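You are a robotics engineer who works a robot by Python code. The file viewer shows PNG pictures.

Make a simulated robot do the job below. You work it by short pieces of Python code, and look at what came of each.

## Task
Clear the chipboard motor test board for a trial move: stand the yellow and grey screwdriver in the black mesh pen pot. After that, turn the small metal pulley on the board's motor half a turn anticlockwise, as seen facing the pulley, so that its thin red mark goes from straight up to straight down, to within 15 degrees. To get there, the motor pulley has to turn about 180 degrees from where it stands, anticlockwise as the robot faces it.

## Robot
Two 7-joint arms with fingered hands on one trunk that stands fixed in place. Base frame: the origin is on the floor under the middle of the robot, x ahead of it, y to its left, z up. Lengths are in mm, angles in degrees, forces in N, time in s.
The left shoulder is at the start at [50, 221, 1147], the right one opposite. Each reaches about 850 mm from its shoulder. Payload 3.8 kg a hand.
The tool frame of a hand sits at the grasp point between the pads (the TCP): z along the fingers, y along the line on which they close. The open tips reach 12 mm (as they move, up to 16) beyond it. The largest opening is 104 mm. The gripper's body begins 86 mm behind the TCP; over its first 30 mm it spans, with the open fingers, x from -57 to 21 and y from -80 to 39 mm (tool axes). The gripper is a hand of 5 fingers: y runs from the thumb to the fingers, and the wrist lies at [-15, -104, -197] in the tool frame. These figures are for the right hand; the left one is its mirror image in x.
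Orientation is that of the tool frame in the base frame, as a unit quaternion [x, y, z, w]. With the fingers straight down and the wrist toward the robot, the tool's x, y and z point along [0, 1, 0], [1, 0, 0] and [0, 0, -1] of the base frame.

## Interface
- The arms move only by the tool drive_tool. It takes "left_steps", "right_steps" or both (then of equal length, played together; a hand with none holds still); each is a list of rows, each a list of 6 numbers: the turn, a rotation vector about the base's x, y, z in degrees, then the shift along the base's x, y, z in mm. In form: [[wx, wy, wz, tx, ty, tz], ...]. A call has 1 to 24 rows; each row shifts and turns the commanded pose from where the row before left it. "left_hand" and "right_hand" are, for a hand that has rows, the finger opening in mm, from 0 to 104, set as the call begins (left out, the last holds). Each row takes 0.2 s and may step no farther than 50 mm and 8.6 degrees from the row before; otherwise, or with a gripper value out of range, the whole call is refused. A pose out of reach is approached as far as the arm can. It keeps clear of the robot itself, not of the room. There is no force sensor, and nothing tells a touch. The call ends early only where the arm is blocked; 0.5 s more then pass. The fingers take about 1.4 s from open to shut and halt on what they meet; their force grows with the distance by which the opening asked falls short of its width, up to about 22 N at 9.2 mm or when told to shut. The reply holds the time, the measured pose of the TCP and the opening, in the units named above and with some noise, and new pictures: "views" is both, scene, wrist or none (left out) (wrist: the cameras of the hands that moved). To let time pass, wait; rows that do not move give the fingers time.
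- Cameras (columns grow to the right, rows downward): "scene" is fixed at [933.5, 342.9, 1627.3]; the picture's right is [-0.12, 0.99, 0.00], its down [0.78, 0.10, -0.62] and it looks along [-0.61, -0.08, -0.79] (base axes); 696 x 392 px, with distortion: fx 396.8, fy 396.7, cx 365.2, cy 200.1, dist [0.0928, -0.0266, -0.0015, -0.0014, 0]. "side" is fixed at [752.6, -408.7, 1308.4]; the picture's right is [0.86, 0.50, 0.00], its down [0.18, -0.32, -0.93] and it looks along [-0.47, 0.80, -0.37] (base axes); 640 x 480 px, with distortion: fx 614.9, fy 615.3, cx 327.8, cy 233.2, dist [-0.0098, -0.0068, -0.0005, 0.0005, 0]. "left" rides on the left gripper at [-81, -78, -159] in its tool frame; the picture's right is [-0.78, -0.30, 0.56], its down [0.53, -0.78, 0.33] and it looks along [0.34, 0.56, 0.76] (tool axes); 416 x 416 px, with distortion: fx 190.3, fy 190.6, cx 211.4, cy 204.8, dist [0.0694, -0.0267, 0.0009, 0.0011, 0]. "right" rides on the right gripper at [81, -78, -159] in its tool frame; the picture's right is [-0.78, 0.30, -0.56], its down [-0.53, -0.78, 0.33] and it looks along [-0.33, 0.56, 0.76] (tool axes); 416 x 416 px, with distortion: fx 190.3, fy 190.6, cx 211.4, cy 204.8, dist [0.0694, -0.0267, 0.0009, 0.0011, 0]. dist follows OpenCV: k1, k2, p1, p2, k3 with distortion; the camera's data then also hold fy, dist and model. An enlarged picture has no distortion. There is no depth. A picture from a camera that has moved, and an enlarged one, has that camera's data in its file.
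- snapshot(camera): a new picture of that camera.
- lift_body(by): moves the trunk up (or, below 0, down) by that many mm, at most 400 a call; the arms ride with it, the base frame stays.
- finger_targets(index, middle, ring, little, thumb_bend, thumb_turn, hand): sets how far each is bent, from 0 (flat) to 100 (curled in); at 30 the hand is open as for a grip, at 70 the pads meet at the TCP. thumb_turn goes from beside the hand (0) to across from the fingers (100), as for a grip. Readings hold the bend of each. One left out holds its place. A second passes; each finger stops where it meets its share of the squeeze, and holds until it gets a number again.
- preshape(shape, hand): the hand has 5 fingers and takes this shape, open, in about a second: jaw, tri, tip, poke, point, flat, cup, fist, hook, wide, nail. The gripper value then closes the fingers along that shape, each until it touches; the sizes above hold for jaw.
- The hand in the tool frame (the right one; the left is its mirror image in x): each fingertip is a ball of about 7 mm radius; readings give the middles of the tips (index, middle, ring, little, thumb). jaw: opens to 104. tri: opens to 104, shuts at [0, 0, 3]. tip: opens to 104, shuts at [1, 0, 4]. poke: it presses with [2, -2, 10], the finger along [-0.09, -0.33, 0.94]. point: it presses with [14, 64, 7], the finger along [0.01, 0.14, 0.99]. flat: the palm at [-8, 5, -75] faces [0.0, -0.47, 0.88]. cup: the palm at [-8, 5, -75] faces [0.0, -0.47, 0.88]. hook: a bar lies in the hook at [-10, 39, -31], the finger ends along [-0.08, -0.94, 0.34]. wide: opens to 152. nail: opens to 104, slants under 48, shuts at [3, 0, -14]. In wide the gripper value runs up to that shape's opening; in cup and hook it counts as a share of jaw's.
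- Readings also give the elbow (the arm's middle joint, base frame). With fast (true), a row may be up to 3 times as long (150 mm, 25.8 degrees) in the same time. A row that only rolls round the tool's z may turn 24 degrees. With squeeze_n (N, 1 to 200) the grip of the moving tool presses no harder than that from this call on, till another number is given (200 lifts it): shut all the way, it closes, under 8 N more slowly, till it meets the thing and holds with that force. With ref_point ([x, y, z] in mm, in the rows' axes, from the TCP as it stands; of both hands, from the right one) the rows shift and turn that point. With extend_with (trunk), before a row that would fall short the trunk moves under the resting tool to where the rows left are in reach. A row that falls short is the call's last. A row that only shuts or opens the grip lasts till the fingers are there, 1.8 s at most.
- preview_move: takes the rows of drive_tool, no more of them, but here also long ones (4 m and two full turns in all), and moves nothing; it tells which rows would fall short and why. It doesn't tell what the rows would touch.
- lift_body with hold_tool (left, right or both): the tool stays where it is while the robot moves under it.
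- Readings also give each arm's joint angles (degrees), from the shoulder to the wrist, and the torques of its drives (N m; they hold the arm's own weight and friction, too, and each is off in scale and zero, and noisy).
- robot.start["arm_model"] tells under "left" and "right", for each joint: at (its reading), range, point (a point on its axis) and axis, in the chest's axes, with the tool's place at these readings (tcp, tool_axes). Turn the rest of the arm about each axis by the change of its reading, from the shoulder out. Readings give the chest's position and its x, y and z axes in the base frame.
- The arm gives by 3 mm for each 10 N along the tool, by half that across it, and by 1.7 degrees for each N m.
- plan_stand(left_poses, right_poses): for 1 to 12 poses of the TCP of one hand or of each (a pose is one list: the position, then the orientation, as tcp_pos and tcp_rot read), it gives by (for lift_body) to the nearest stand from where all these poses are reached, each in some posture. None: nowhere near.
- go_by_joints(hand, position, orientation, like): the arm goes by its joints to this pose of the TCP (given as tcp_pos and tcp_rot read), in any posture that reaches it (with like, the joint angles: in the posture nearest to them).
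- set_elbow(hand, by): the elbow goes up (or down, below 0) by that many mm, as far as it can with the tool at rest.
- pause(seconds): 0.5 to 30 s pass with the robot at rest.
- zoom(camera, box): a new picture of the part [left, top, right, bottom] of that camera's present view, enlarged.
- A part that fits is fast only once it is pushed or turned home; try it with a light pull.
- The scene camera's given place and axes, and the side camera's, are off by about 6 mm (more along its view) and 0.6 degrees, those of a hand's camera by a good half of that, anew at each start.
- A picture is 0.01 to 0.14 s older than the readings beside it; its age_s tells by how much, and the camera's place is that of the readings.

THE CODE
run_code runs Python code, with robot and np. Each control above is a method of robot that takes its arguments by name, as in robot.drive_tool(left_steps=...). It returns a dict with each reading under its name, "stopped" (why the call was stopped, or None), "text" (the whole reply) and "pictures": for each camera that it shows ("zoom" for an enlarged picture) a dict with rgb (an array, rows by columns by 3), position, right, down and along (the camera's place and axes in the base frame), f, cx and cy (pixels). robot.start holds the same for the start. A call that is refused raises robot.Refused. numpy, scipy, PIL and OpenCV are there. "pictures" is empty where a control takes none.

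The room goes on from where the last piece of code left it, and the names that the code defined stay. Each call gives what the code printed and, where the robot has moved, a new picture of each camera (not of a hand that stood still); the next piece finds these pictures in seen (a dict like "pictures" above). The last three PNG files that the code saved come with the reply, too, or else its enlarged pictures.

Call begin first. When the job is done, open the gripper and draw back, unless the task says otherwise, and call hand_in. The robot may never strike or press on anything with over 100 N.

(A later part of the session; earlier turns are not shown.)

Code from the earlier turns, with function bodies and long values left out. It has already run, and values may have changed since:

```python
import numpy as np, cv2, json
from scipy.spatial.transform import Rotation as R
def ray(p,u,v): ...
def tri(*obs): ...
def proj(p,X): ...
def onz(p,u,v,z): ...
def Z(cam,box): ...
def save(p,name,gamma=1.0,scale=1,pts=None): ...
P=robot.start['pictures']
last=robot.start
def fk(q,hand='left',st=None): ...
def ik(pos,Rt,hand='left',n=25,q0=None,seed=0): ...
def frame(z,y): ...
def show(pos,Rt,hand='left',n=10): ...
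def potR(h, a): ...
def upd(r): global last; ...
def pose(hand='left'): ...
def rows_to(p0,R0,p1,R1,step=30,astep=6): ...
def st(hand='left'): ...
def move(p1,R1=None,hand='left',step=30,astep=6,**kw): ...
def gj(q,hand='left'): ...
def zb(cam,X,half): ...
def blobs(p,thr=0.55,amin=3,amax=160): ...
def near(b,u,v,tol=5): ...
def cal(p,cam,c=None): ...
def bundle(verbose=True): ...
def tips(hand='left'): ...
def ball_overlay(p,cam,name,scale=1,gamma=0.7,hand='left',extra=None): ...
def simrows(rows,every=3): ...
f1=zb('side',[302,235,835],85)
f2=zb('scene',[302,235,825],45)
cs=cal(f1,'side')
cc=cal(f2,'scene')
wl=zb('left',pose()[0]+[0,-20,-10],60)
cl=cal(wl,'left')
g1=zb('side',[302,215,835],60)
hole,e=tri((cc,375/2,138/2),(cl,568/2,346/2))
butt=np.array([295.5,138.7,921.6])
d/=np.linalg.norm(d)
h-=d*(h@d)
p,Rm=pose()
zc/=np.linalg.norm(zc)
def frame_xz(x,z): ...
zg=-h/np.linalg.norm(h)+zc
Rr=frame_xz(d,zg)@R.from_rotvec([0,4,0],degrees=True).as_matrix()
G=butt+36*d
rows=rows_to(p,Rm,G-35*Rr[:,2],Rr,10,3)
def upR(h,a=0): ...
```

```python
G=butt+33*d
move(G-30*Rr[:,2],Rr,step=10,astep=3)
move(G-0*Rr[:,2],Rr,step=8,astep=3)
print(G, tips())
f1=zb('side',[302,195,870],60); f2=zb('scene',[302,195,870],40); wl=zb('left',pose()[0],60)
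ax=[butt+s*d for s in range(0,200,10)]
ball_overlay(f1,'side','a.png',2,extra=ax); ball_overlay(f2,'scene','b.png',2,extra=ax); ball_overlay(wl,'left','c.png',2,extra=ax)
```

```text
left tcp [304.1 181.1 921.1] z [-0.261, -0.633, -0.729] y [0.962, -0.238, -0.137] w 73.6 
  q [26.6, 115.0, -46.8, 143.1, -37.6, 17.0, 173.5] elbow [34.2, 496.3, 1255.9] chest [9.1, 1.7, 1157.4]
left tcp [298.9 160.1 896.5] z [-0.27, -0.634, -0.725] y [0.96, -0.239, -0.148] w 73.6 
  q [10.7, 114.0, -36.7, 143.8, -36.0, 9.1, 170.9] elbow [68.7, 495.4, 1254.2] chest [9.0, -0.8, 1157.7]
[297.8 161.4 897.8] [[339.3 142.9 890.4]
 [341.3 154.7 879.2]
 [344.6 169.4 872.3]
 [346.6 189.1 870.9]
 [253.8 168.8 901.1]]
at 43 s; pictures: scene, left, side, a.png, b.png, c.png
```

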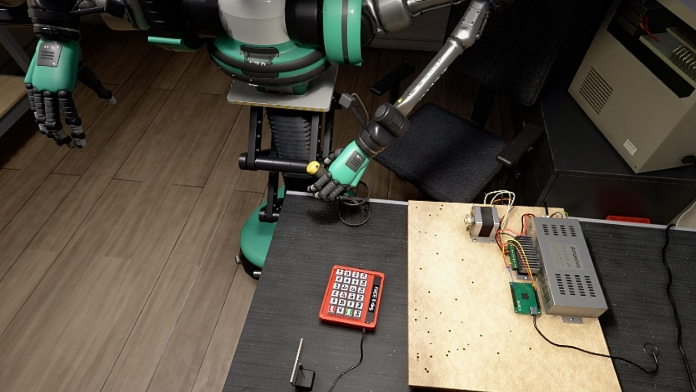

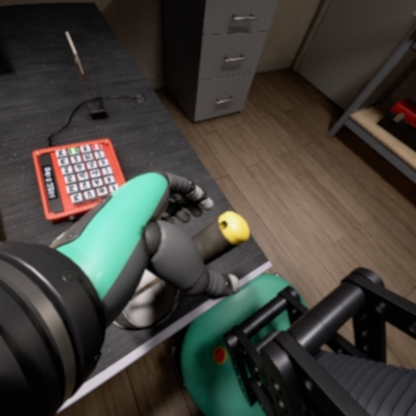

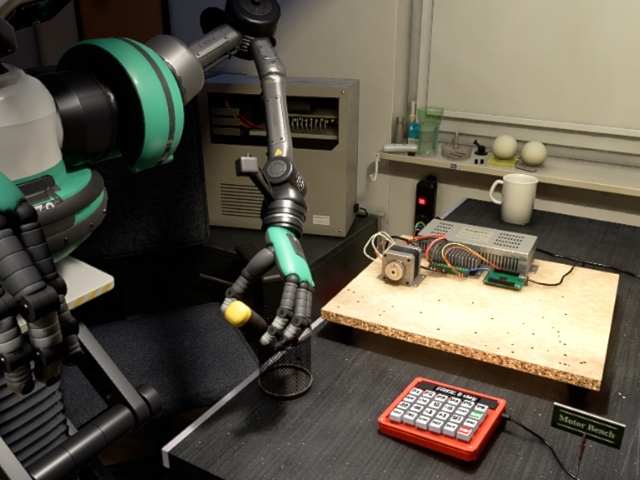

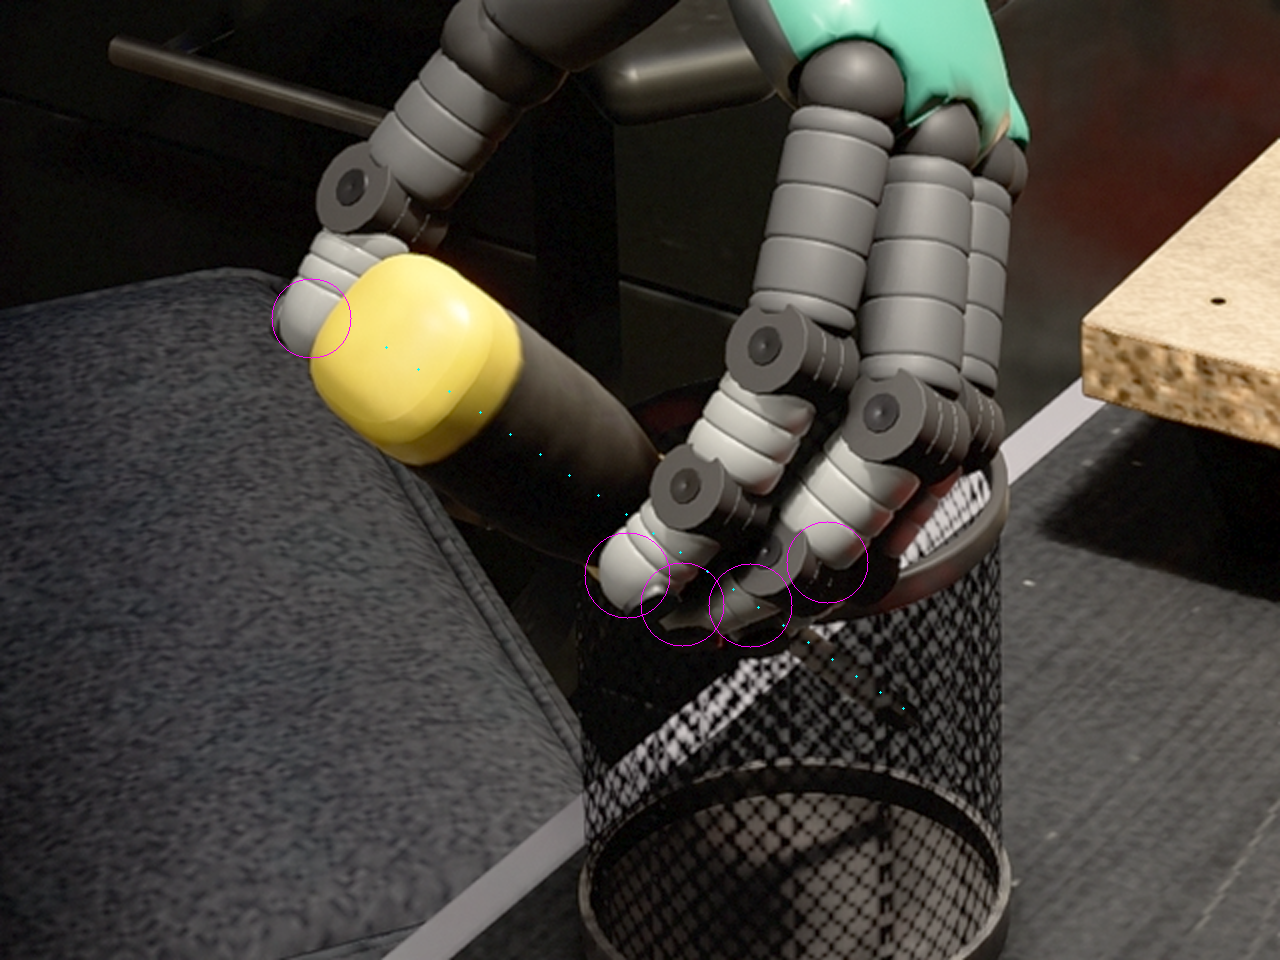

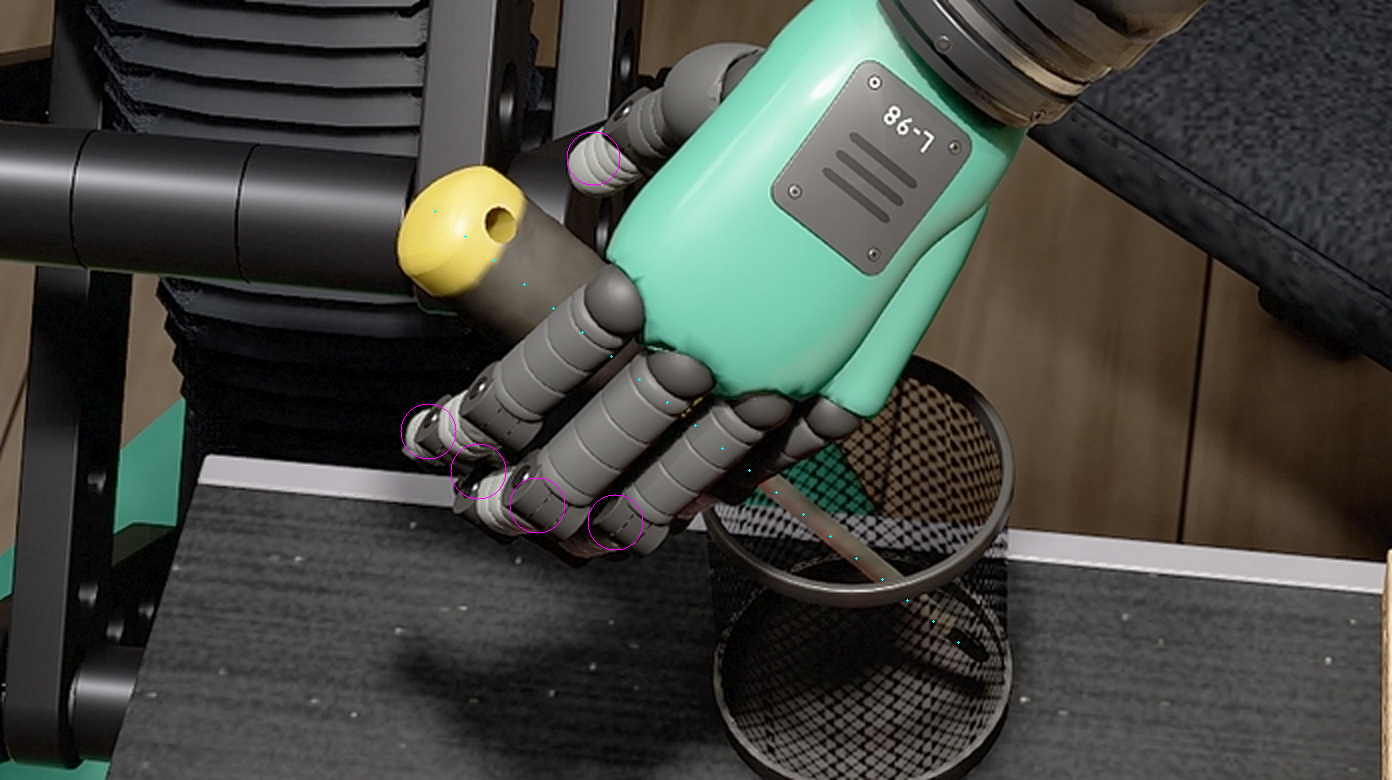

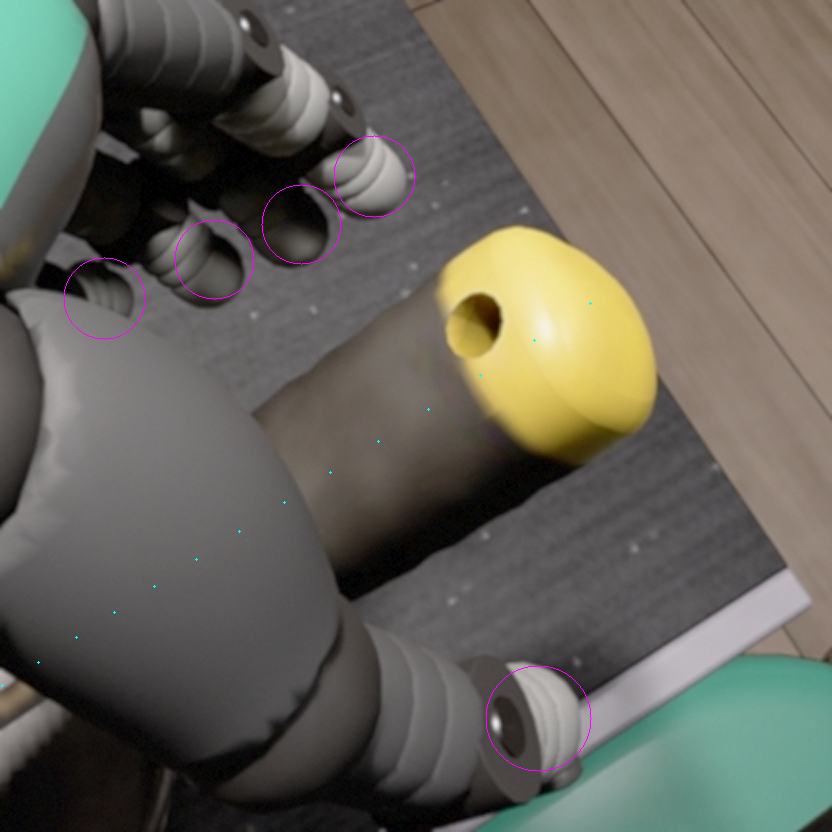

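```python
r=upd(robot.drive_tool(left_steps=[[0]*6]*8,left_hand=0)); st(); print(last['left_fingertips'])
p,Rm=pose()
piv=butt+150*d; pivT=Rm.T@(piv-p); dT=Rm.T@d; print(pivT,dT)
Rv=potR(-112,4)
# rows along an arc: pivot point rises while the tool swings upright
rows=[]; pp,RR=p,Rm; rv=R.from_matrix(Rv@Rm.T).as_rotvec(); N=16
for i in range(1,N+1):
    s=i/N; Ri=R.from_rotvec(rv*s).as_matrix()@Rm; pi=piv+s*(np.array([302,242,850])-piv)-Ri@pivT
    rows.append(list(np.r_[R.from_matrix(Ri@RR.T).as_rotvec(degrees=True),pi-pp])); pp,RR=pi,Ri
print(robot.preview_move(left_steps=rows)['text'])
```

```text
left tcp [298.8 160.2 896.7] z [-0.268, -0.634, -0.725] y [0.96, -0.238, -0.146] w 25.3 
  q [10.8, 113.9, -36.9, 143.8, -36.0, 9.1, 170.9] elbow [68.7, 495.4, 1254.2] chest [8.7, -0.7, 1157.8]
[[-5.4, 19.3, 4.5], [11.4, 18.1, 3.9], [28.0, 16.3, -0.8], [42.9, 40.7, -12.7], [-1.6, -22.2, 3.3]]
[116.8  -0.6   6.7] [1.  0.  0.1]
every row is in reach
left fingertips at the last pose, as now bent (base frame): [[318.0, 229.0, 973.0], [317.0, 231.0, 956.0], [318.0, 236.0, 939.0], [346.0, 239.0, 925.0], [280.0, 246.0, 968.0]]
at 47 s; pictures: scene, left, side
```

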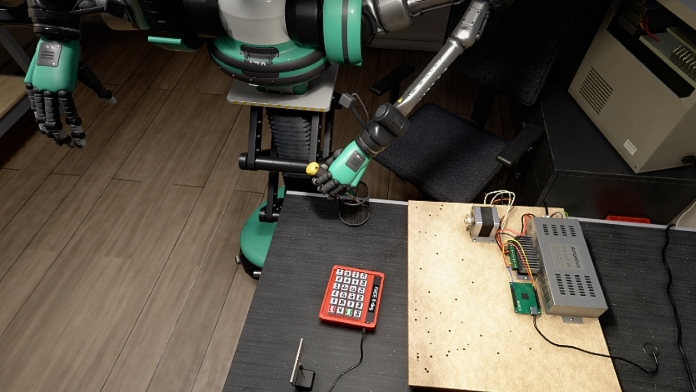

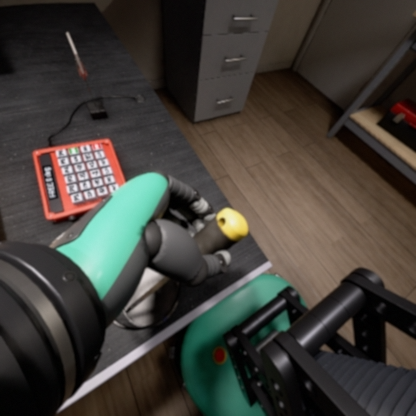

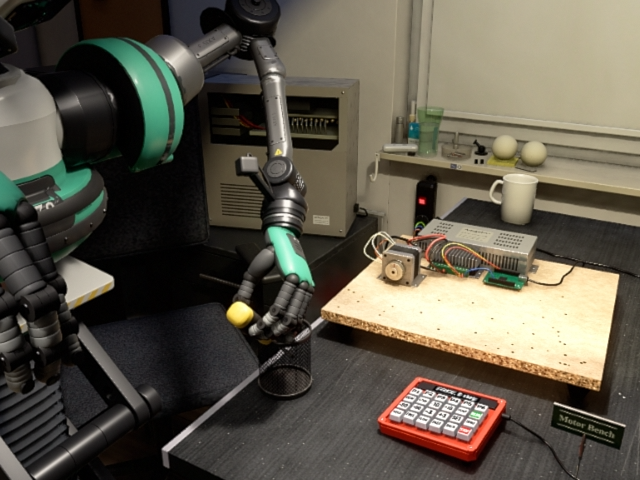

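```python
r=upd(robot.drive_tool(left_steps=rows)); st(); print(last['left_fingertips'])
f1=zb('side',[302,235,880],110); f2=zb('scene',[302,235,870],55)
save(f1,'a.png',0.6,1); save(f2,'b.png',0.6,1)
```

```text
left tcp [301.3 241.2 967.9] z [-0.377, -0.923, -0.072] y [0.926, -0.378, -0.003] w 25.0 
  q [42.7, 102.1, -75.7, 115.4, 11.2, 63.2, 133.4] elbow [35.4, 511.4, 1182.8] chest [9.0, -0.5, 1157.3]
[[-5.1, 19.1, 3.5], [11.4, 18.1, 3.9], [27.3, 16.6, 0.2], [42.9, 40.7, -12.7], [0.3, -21.6, 3.1]]
at 50 s; pictures: scene, left, side, a.png, b.png
```

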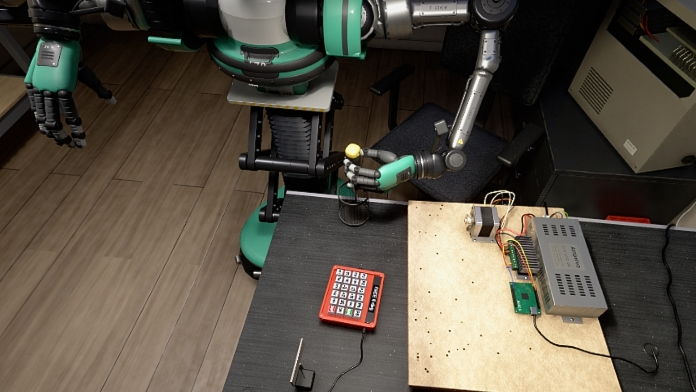

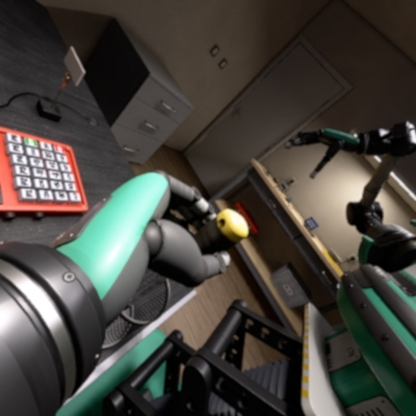

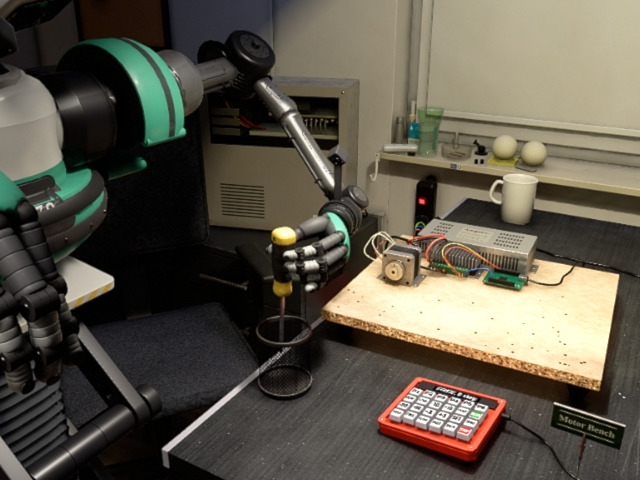

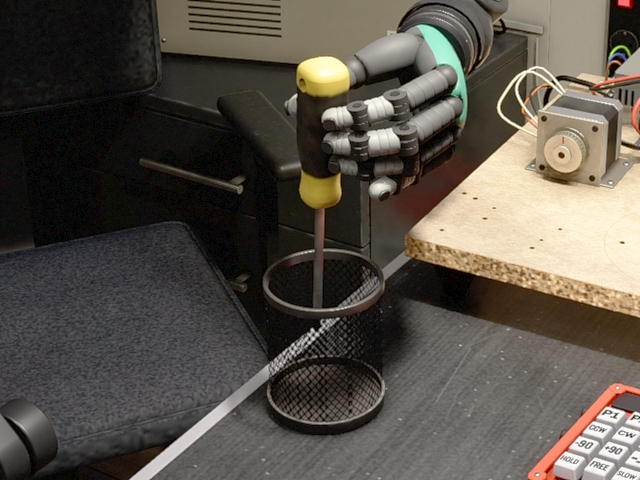

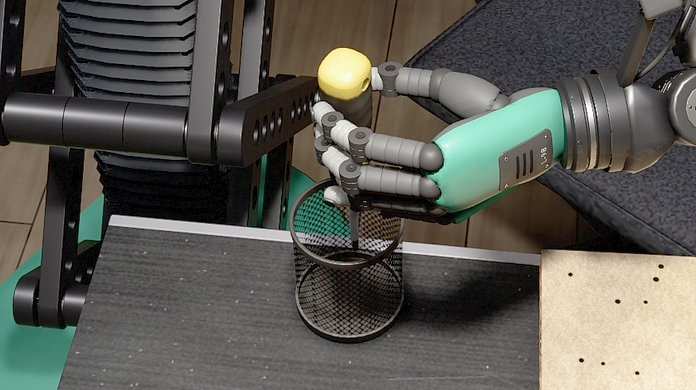

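```python
move([302,242,1055],Rv,step=15)
p,Rm=pose()
RL=upR(-60)@R.from_rotvec([0,4,0],degrees=True).as_matrix()
print(np.round(RL@[0.998,0,0.07],2).tolist())
rv=R.from_matrix(RL@Rm.T).as_rotvec(degrees=True)
if rv[1]>0: rv=rv*(1-360/np.linalg.norm(rv))
print(rv)
mid=np.array([380,210,1055.]); H=np.array([400,170,985.])
rowsA=[list(np.r_[rv/36,(mid-p)/18])]*18; rowsB=[list(np.r_[rv/36,(H-mid)/18])]*18
print(robot.preview_move(left_steps=[list(np.array(rowsA[0])*2)]*9+[list(np.array(rowsB[0])*2)]*9)['text']); simrows(rowsA+rowsB,4)
```

```text
left tcp [ 303.9  240.7 1054.3] z [-0.374, -0.925, -0.067] y [0.927, -0.375, 0.001] w 25.0 
  q [48.3, 112.8, -69.2, 123.2, 13.9, 64.1, 144.1] elbow [2.0, 499.6, 1224.8] chest [10.7, 1.5, 1155.3]
[0.0, -0.0, 1.0]
[  12.5 -179.6    0.2]
every row is in reach
left fingertips at the last pose, as now bent (base frame): [[385.0, 158.0, 980.0], [385.0, 159.0, 996.0], [383.0, 164.0, 1013.0], [356.0, 164.0, 1027.0], [419.0, 179.0, 985.0]]
[ 320.8  233.9 1054.5] [ 27.2 113.1 -51.5 121.5  25.6  66.  116.6] el [  36.8  500.1 1244.3] wr [ 299.1  456.5 1050.2] cam [ 274.8  403.  1139.4]
[ 337.7  227.1 1054.6] [ 33.4 106.9 -53.2 119.3  23.2  65.2 101.7] el [  39.3  508.7 1214. ] wr [ 317.7  449.7 1048.5] cam [ 264.7  394.3 1122.7]
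[ 354.6  220.2 1054.8] [ 37.8 101.5 -53.9 116.9  21.   65.8  85.9] el [  48.   513.4 1189. ] wr [ 336.9  443.1 1047.5] cam [ 262.   386.1 1097.8]
[ 371.5  213.4 1054.9] [ 37.5  96.7 -50.7 114.2  18.7  67.4  69.7] el [  60.8  515.1 1169.3] wr [ 356.3  436.4 1047.3] cam [ 269.   378.5 1067.7]
[ 382.2  205.6 1047.2] [ 31.6  92.7 -43.9 112.3  15.5  69.5  51.9] el [  72.3  515.1 1152.7] wr [ 369.4  428.7 1040.1] cam [ 280.8  370.7 1028.1]
[ 386.7  196.7 1031.7] [ 20.9  88.7 -33.2 111.   10.4  71.4  33.7] el [  79.3  514.  1133.5] wr [ 376.   420.  1025.9] cam [297.  362.6 983. ]
[ 391.1  187.8 1016.1] [ 19.1  83.9 -30.8 109.8   3.1  72.7  17. ] el [  83.9  511.2 1110.1] wr [ 382.   411.2 1012.4] cam [322.7 355.1 943.7]
[ 395.6  178.9 1000.6] [ 26.6  81.4 -39.2 108.6  -2.3  73.3  -1.9] el [  91.7  508.4 1098.6] wr [387.2 402.4 999.2] cam [355.2 348.2 913.2]
[400. 170. 985.] [ 32.9  79.4 -46.8 107.4  -7.2  72.7 -21.4] el [ 100.1  505.5 1090.7] wr [391.5 393.5 986.2] cam [391.1 341.5 893.1]
at 52 s; pictures: scene, left, side
```

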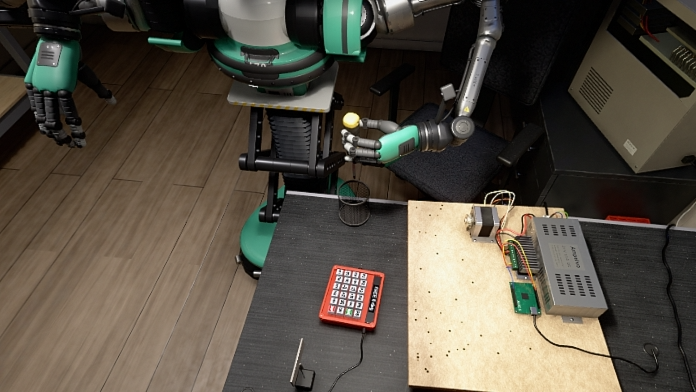

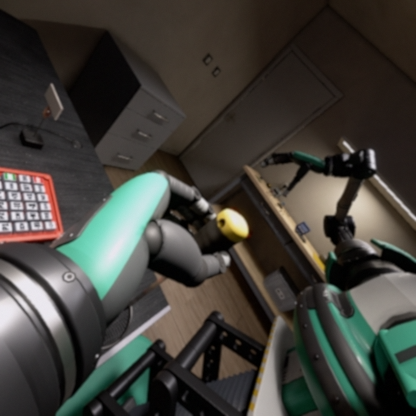

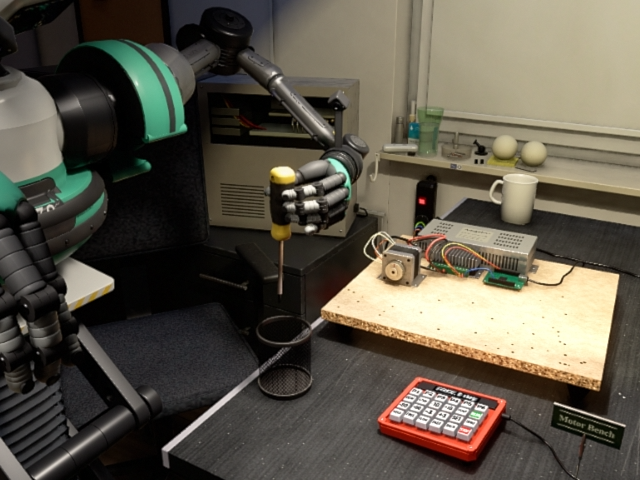

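```python
r=upd(robot.drive_tool(left_steps=rowsA)); st()
r=upd(robot.drive_tool(left_steps=rowsB)); st(); print(last['left_fingertips'])
p,Rm=pose(); c=p+Rm@[80,0,6]
f1=zb('side',c,110); f2=zb('scene',c,70)
save(cal(f1,'side'),'a.png',0.7,2,[p+Rm@[168,0,12]]); save(cal(f2,'scene'),'b.png',0.7,2,[p+Rm@[168,0,12]])
st('right')
for hr in (105,120):
    RR_=upR(hr)
    print(hr); show(H+[0,0,130]-RR_[:,2]*110,RR_,'right',n=8)
```

```text
left tcp [ 378.3  211.8 1055.6] z [0.132, -0.89, -0.436] y [0.03, -0.436, 0.9] w 25.0 
  q [59.9, 93.9, -70.7, 112.8, 15.4, 68.4, 63.3] elbow [60.0, 518.3, 1150.0] chest [10.8, 1.7, 1155.3]
left tcp [397.1 170.2 985.3] z [0.498, -0.864, 0.075] y [-0.866, -0.5, -0.006] w 25.6 
  q [59.9, 82.2, -76.9, 107.5, -2.0, 72.8, -26.9] elbow [110.3, 504.0, 1114.0] chest [9.9, 1.0, 1156.4]
[[-4.7, 18.1, 3.9], [11.8, 17.9, 2.9], [27.2, 16.1, 0.3], [42.9, 40.7, -12.7], [0.2, -23.3, 2.9]]
right tcp [ 400.2 -218.9 1110.2] z [0.0, 0.0, -1.0] y [1.0, 0.0, 0.0] w 103.5 
  q [105.8, 75.4, -64.3, 135.2, 83.1, -93.2, 58.1] elbow [148.0, -495.8, 1180.9] chest [9.9, 1.0, 1156.4]
105
    [ 101.8   55.8 -103.5  125.1   94.     9.7   82. ] elbow [ 237.2 -445.6 1157.1] wrist [ 378.7 -153.8 1100.1]
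    [-49.3 134.7  45.3 125.1  99.7  28.6  88.9] elbow [ 245.6 -413.1 1253.2] wrist [ 378.7 -153.8 1100.1]
    [  34.5   32.3  -30.5  125.1 -102.7   36.7 -112.5] elbow [ 186.2 -363.8  934.8] wrist [ 378.6 -153.7 1100.1]
    [-48.6 135.1  44.6 125.1 -80.  -29.2 -90.9] elbow [ 245.7 -411.7 1255.8] wrist [ 378.6 -153.7 1100.1]
    [  60.1   51.9  -59.2  125.1  -94.8   12.5 -103.6] elbow [ 216.9 -434.3 1040.5] wrist [ 378.6 -153.7 1100.1]
120
    [ 116.6   41.7 -120.8  105.6   46.9   31.8  137.7] elbow [ 276.7 -395.6 1212. ] wrist [ 463.2 -148.3 1100.1]
    [-55.3 142.9  48.9 105.5  59.2  37.4 130.2] elbow [ 277.9 -378.7 1245. ] wrist [ 463.2 -148.3 1100.1]
    [  43.9   23.4  -30.5  105.6  -77.7   51.  -137. ] elbow [ 231.  -322.5  944.6] wrist [ 463.1 -148.2 1100.1]
    [ 115.9   42.  -120.   105.6 -134.   -31.4  -41.7] elbow [ 276.6 -396.5 1209.6] wrist [ 463.1 -148.2 1100. ]
at 60 s; pictures: scene, left, side, a.png, b.png
```

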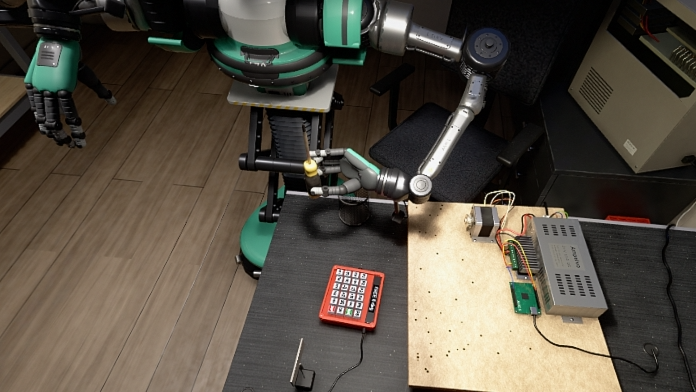

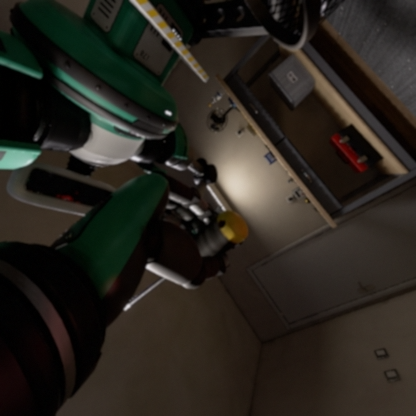

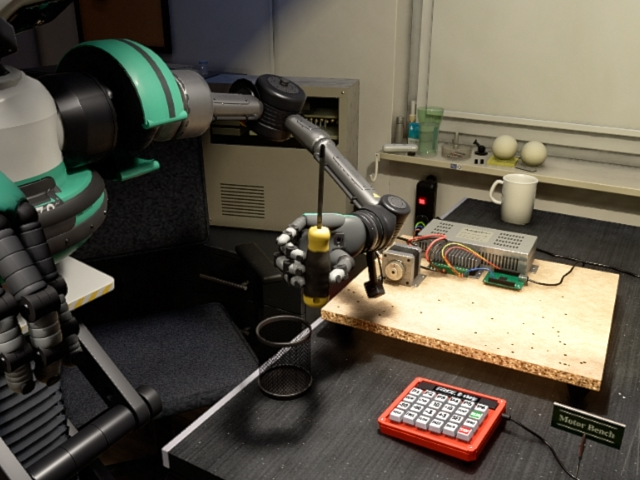

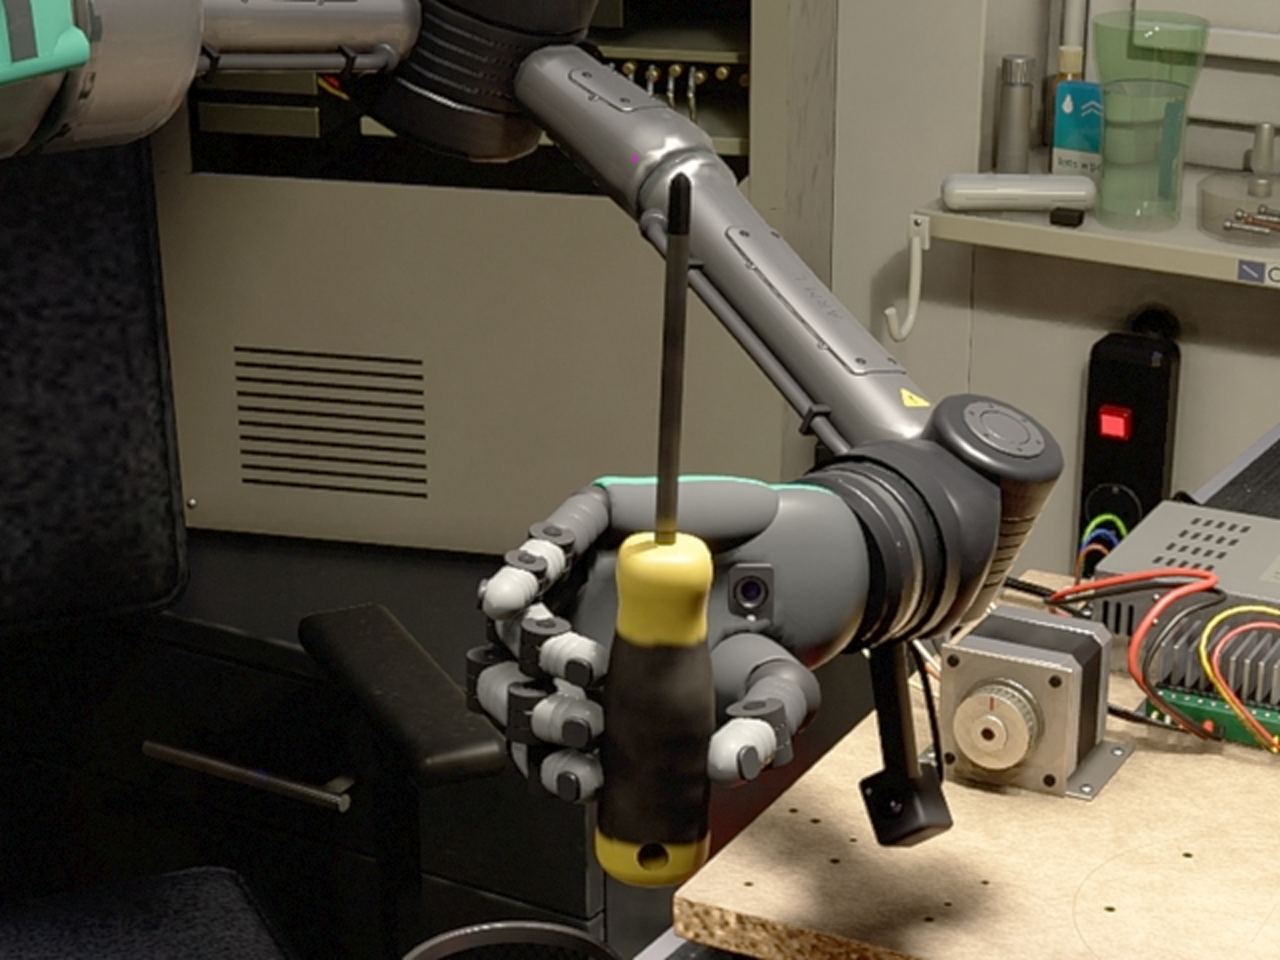

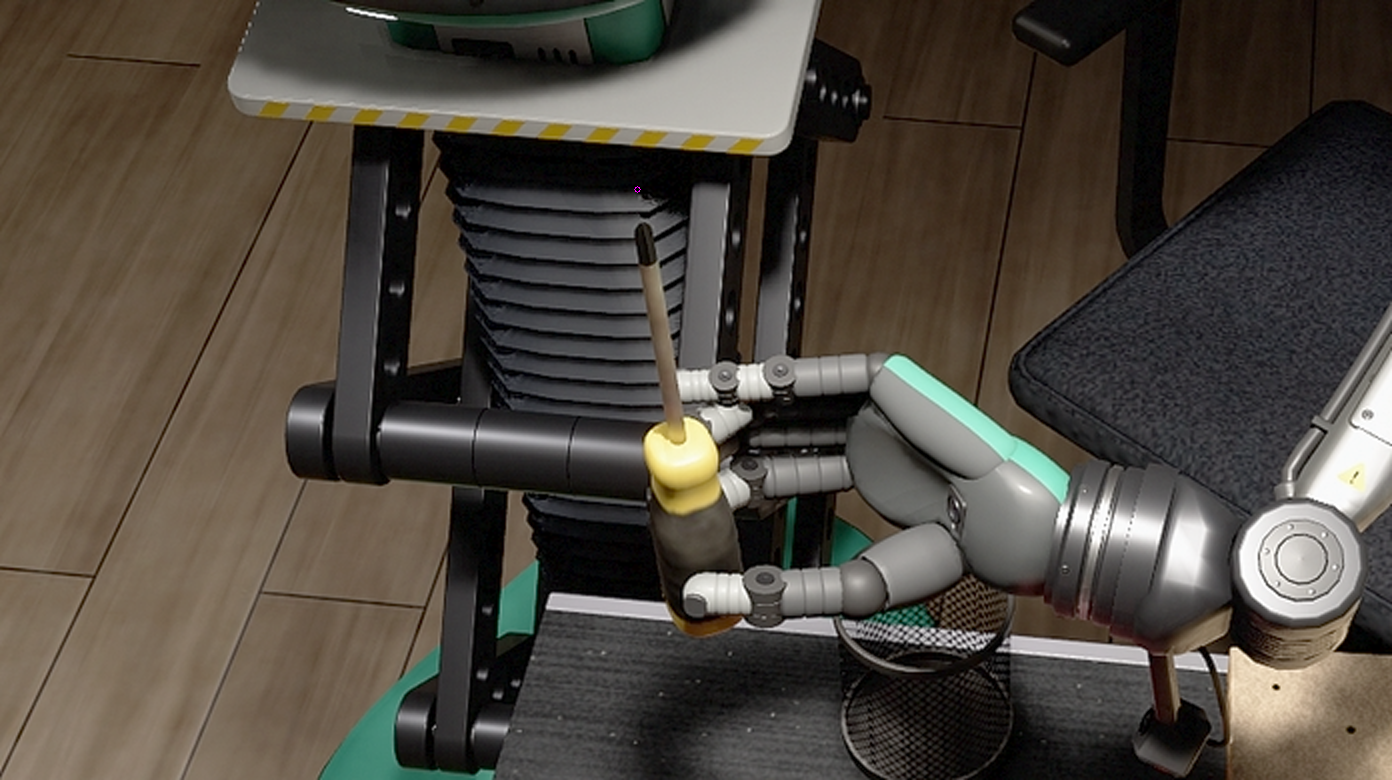

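```python
cs=cal(f1,'side'); cc=cal(f2,'scene')
tp,e=tri((cs,680/2,174/2),(cc,642/2,224/2)); nk,e2=tri((cs,666/2,541/2),(cc,677/2,438/2)); print(tp,e,nk,e2,np.linalg.norm(tp-nk))
print('platform',tri((P['scene'],329,109),(P['side'],113,284)))
ax_=(tp-nk)/np.linalg.norm(tp-nk); print(np.round(ax_,3).tolist())
RH=frame_xz(ax_,[np.cos(np.radians(100)),np.sin(np.radians(100)),0])
GH=nk+66*ax_
pre=GH-100*RH[:,2]
s=ik(pre,RH,'right',n=1,q0=np.array([102,55,-103,128,120,20,60.])); print(s)
qr0=np.array(last['right_joint angles']); qr1=s[0]
for t in np.linspace(0,1,11):
    p,Rm,pts=fk(qr0+(qr1-qr0)*t,'right'); print(round(t,1),p,pts[3],pts[5],'cam',p+Rm@[81,-78,-159])
```

```text
[ 407.7  174.2 1150. ] [0.3, 0.3] [ 403.8  173.5 1048.6] [0.1, 0.1] 101.43819888463462
platform (array([ 70. , 133.6, 910.2]), [1.3, 1.3])
[0.038, 0.007, 0.999]
[array([ 110.2,   53.1, -111.7,  129.4,  133.3,   17.3,   48.3])]
0.0 [ 400.4 -219.1 1111.5] [ 146.  -496.1 1177.6] [ 295.8 -233.9 1308.7] cam [ 322.5 -138.  1270.5]
0.1 [ 398.8 -164.5 1095.4] [ 157.6 -491.8 1177.8] [ 309.2 -222.7 1291.9] cam [ 318.6 -119.4 1267. ]
0.2 [ 390.5 -112.6 1085.6] [ 168.8 -487.  1178. ] [ 321.  -211.2 1273.9] cam [ 315.9 -105.1 1265.4]
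0.3 [ 379.   -65.3 1082.7] [ 179.7 -481.8 1178.3] [ 331.1 -199.6 1255. ] cam [ 315.6  -94.6 1264.5]
0.4 [ 367.7  -24.1 1085.8] [ 190.2 -476.3 1178.7] [ 339.5 -188.2 1235.1] cam [ 318.3  -87.6 1263.2]
0.5 [ 360.    10.4 1093.6] [ 200.3 -470.4 1179.2] [ 346.1 -177.2 1214.4] cam [ 324.3  -83.6 1260.4]
0.6 [ 358.3   37.9 1103.5] [ 210.  -464.2 1179.7] [ 351.  -166.9 1193.1] cam [ 333.1  -82.  1254.9]
0.7 [ 364.1   58.2 1113.1] [ 219.3 -457.8 1180.3] [ 354.2 -157.5 1171.2] cam [ 343.9  -82.5 1246.2]
0.8 [ 377.6   71.4 1119.5] [ 228.1 -451.1 1180.9] [ 355.8 -149.3 1148.8] cam [ 355.7  -84.8 1233.8]
0.9 [ 398.1   77.2 1120.5] [ 236.6 -444.2 1181.7] [ 355.9 -142.3 1126.3] cam [ 367.4  -88.7 1217.7]
1.0 [ 423.7   75.5 1114.6] [ 244.6 -437.1 1182.6] [ 354.6 -137.  1103.7] cam [ 377.6  -94.1 1198.5]
at 60 s; pictures: none, as the robot has not moved
```

```python
r=gj(qr1,'right'); st('left')
r=move(GH-45*RH[:,2],RH,hand='right',step=12,right_hand=50); st('left')
print(GH,tips('right'),last['right_fingertips'])
axp=[nk+s*ax_ for s in range(0,101,10)]
f1=zb('side',GH,60); f2=zb('scene',GH,40); wr=zb('right',pose('right')[0]+[0,20,0],70)
ball_overlay(f1,'side','a.png',2,hand='right',extra=axp); ball_overlay(f2,'scene','b.png',2,hand='right',extra=axp); ball_overlay(wr,'right','c.png',2,hand='right',extra=axp)
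```

```text
right tcp [ 424.4   76.9 1114.4] z [-0.178, 0.984, -0.004] y [0.983, 0.178, -0.037] w 103.6 
  q [109.2, 53.2, -110.1, 129.4, 135.5, 16.4, 45.9] elbow [245.5, -439.8, 1178.4] chest [10.4, -0.2, 1154.1]
left tcp [397.1 170.4 985. ] z [0.498, -0.865, 0.07] y [-0.866, -0.499, -0.006] w 25.5 
  q [60.0, 82.4, -76.8, 107.7, -2.0, 72.7, -26.6] elbow [110.3, 508.6, 1110.4] chest [10.4, -0.2, 1154.1]
right tcp [ 413.8  127.9 1114.3] z [-0.169, 0.986, -0.0] y [0.985, 0.169, -0.042] w 48.9 
  q [114.0, 40.9, -113.8, 127.9, 146.5, 26.7, 40.5] elbow [282.7, -391.8, 1202.1] chest [10.3, -0.3, 1154.1]
left tcp [397.1 170.2 985. ] z [0.498, -0.865, 0.07] y [-0.866, -0.499, -0.006] w 25.5 
  q [60.0, 82.4, -76.8, 107.6, -2.0, 72.7, -26.6] elbow [110.3, 508.6, 1110.4] chest [10.3, -0.3, 1154.1]
[ 406.3  173.9 1114.6] [[ 443.5  137.4 1118.2]
 [ 443.7  137.5 1102.9]
 [ 445.4  133.3 1086.3]
 [ 448.4  122.2 1069.6]
 [ 381.6  125.1 1115.1]] [[5.2, 30.7, 4.3], [-10.1, 31.5, 4.4], [-26.6, 33.2, 0.0], [-43.3, 35.0, -11.5], [-0.6, -32.2, 2.7]]
at 64 s; pictures: scene, right, side, a.png, b.png, c.png
```

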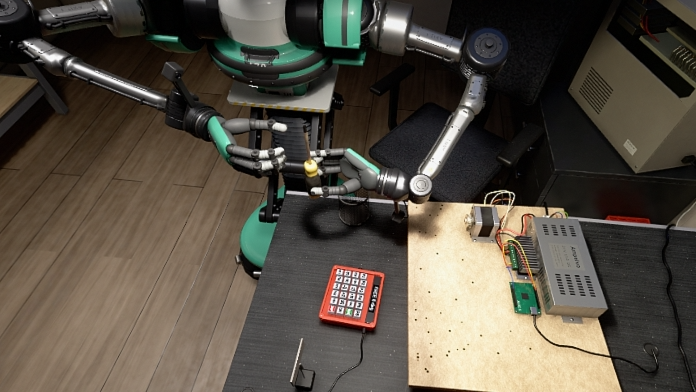

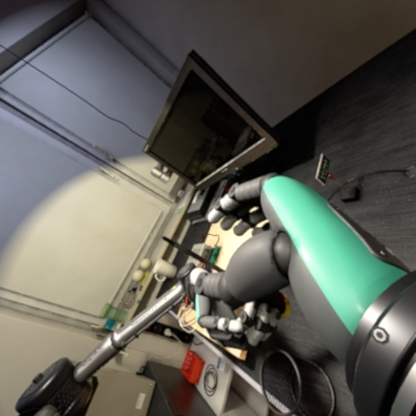

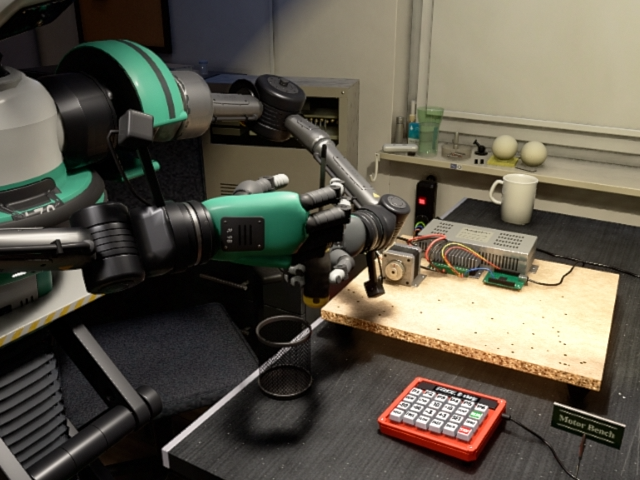

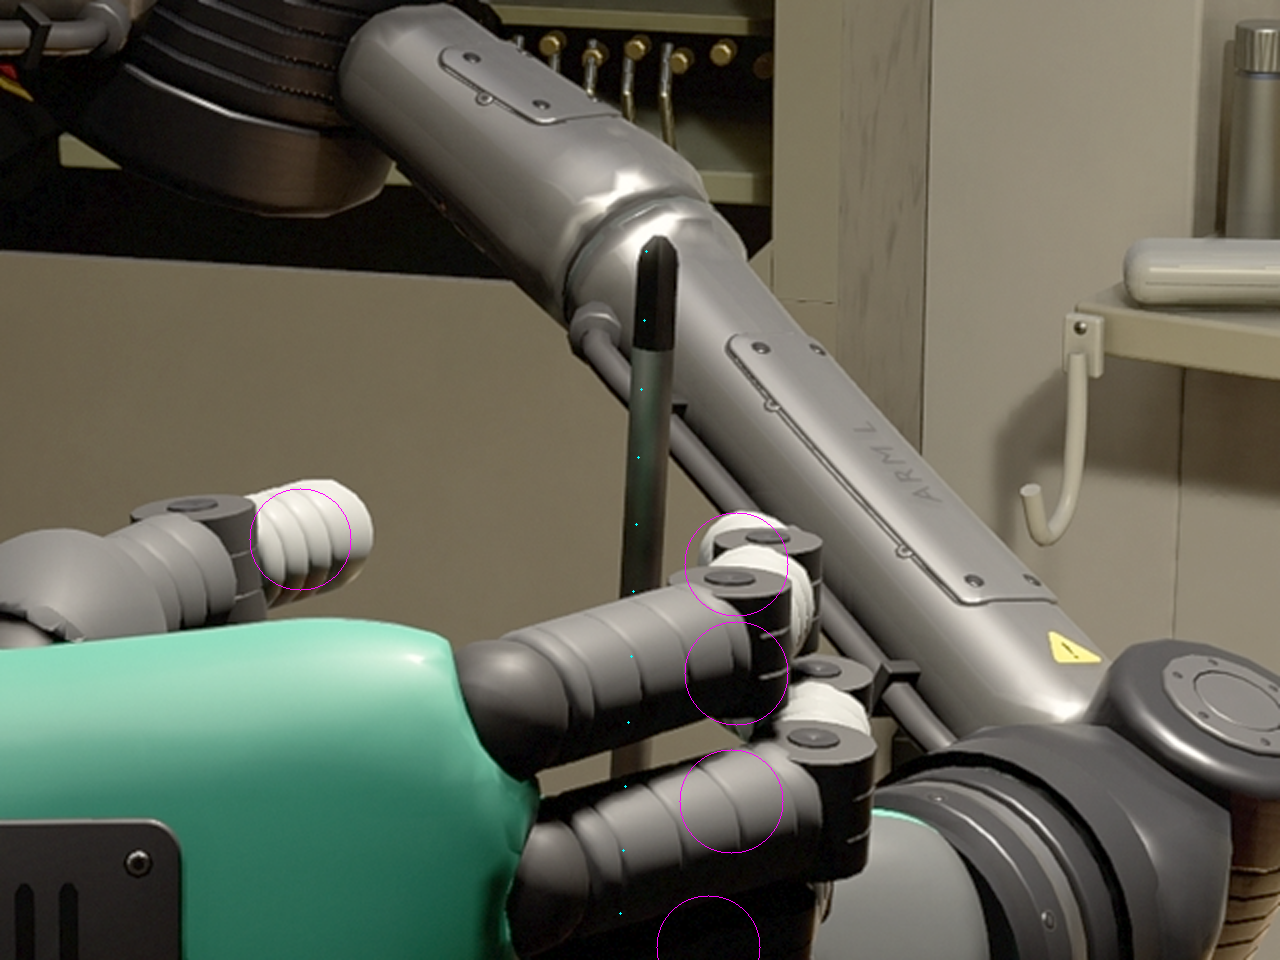

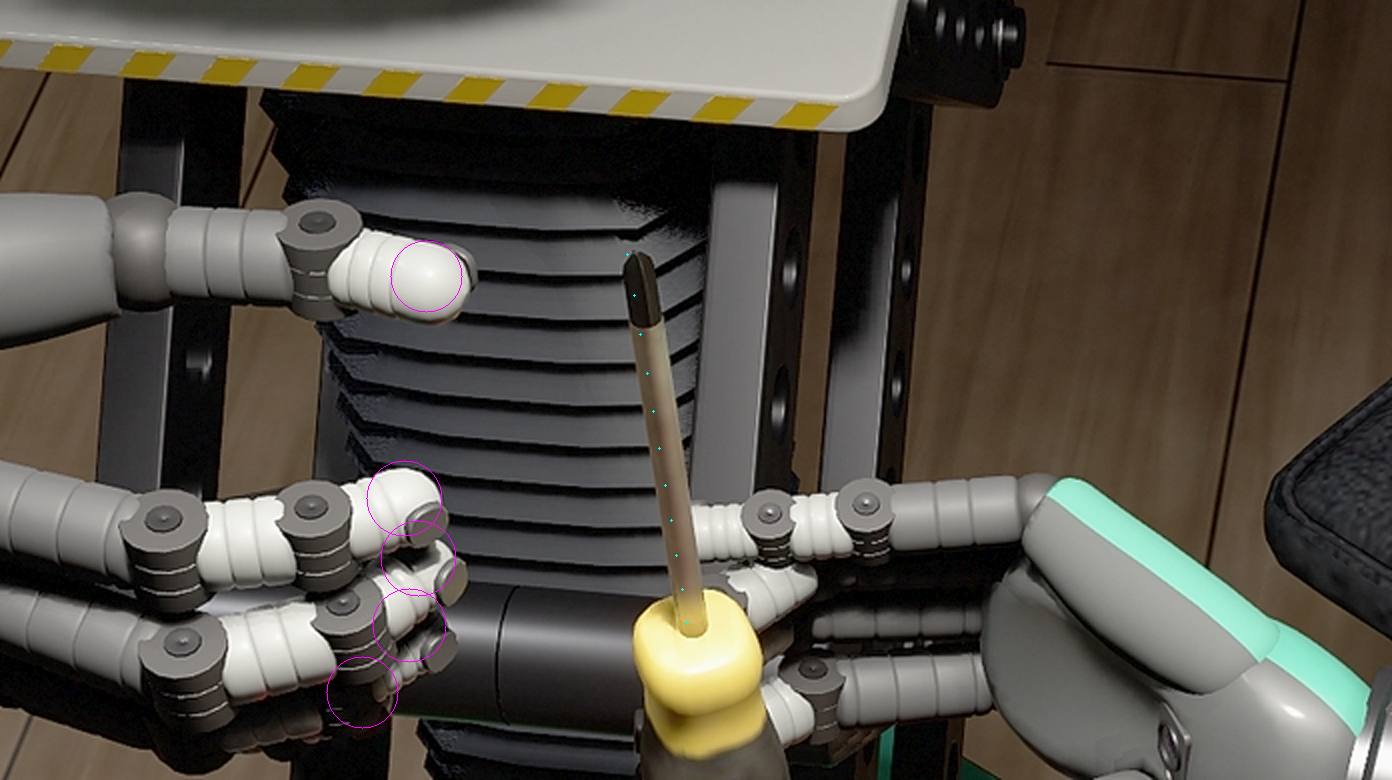

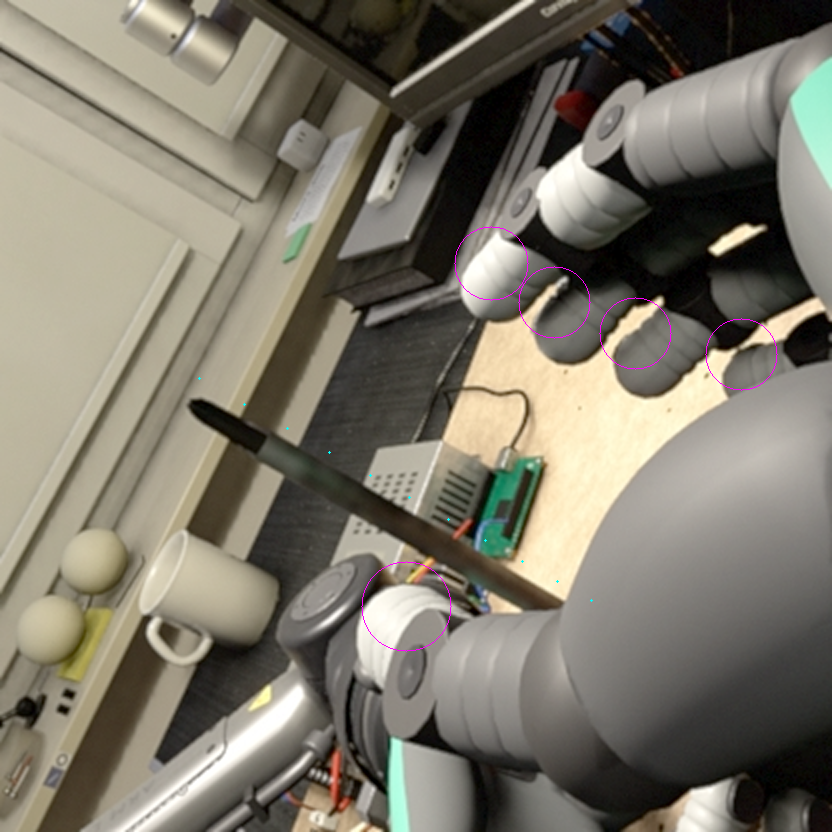

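```python
tgt=GH-0.5*RH[:,2]
p0,R0=pose('right'); print(robot.preview_move(right_steps=rows_to(p0,R0,tgt,RH,8))['text'])
r=move(tgt,RH,hand='right',step=8,right_hand=30); st('left')
print(GH,tips('right'),last['right_fingertips'])
f1=zb('side',GH,60); f2=zb('scene',GH,35); wr=zb('right',pose('right')[0],50)
ball_overlay(f1,'side','a.png',1,hand='right',extra=axp); ball_overlay(f2,'scene','b.png',2,hand='right',extra=axp); ball_overlay(wr,'right','c.png',2,hand='right',extra=axp)
```

```text
every row is in reach
right fingertips at the last pose, as now bent (base frame): [[436.0, 183.0, 1119.0], [436.0, 183.0, 1102.0], [437.0, 179.0, 1086.0], [441.0, 168.0, 1070.0], [374.0, 171.0, 1116.0]]
right tcp [ 407.3  174.4 1113.7] z [-0.169, 0.986, 0.007] y [0.985, 0.169, -0.038] w 31.2 
  q [113.9, 30.6, -113.8, 124.2, 150.8, 33.1, 39.7] elbow [306.5, -346.1, 1217.5] chest [8.5, -0.9, 1158.1]
left tcp [397.2 170.4 985. ] z [0.498, -0.865, 0.07] y [-0.866, -0.499, -0.006] w 25.5 
  q [59.8, 81.9, -77.1, 107.2, -2.1, 72.8, -26.9] elbow [109.1, 504.7, 1114.3] chest [8.5, -0.9, 1158.1]
[ 406.3  173.9 1114.6] [[ 429.3  181.8 1118.8]
 [ 427.6  181.6 1101.7]
 [ 429.2  178.2 1086.3]
 [ 433.2  166.5 1068.9]
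 [ 384.8  173.3 1114.7]] [[5.9, 22.7, 3.6], [-11.2, 21.7, 3.6], [-26.5, 23.2, -0.2], [-43.8, 25.8, -12.5], [0.1, -22.4, 2.7]]
at 66 s; pictures: scene, right, side, a.png, b.png, c.png
```

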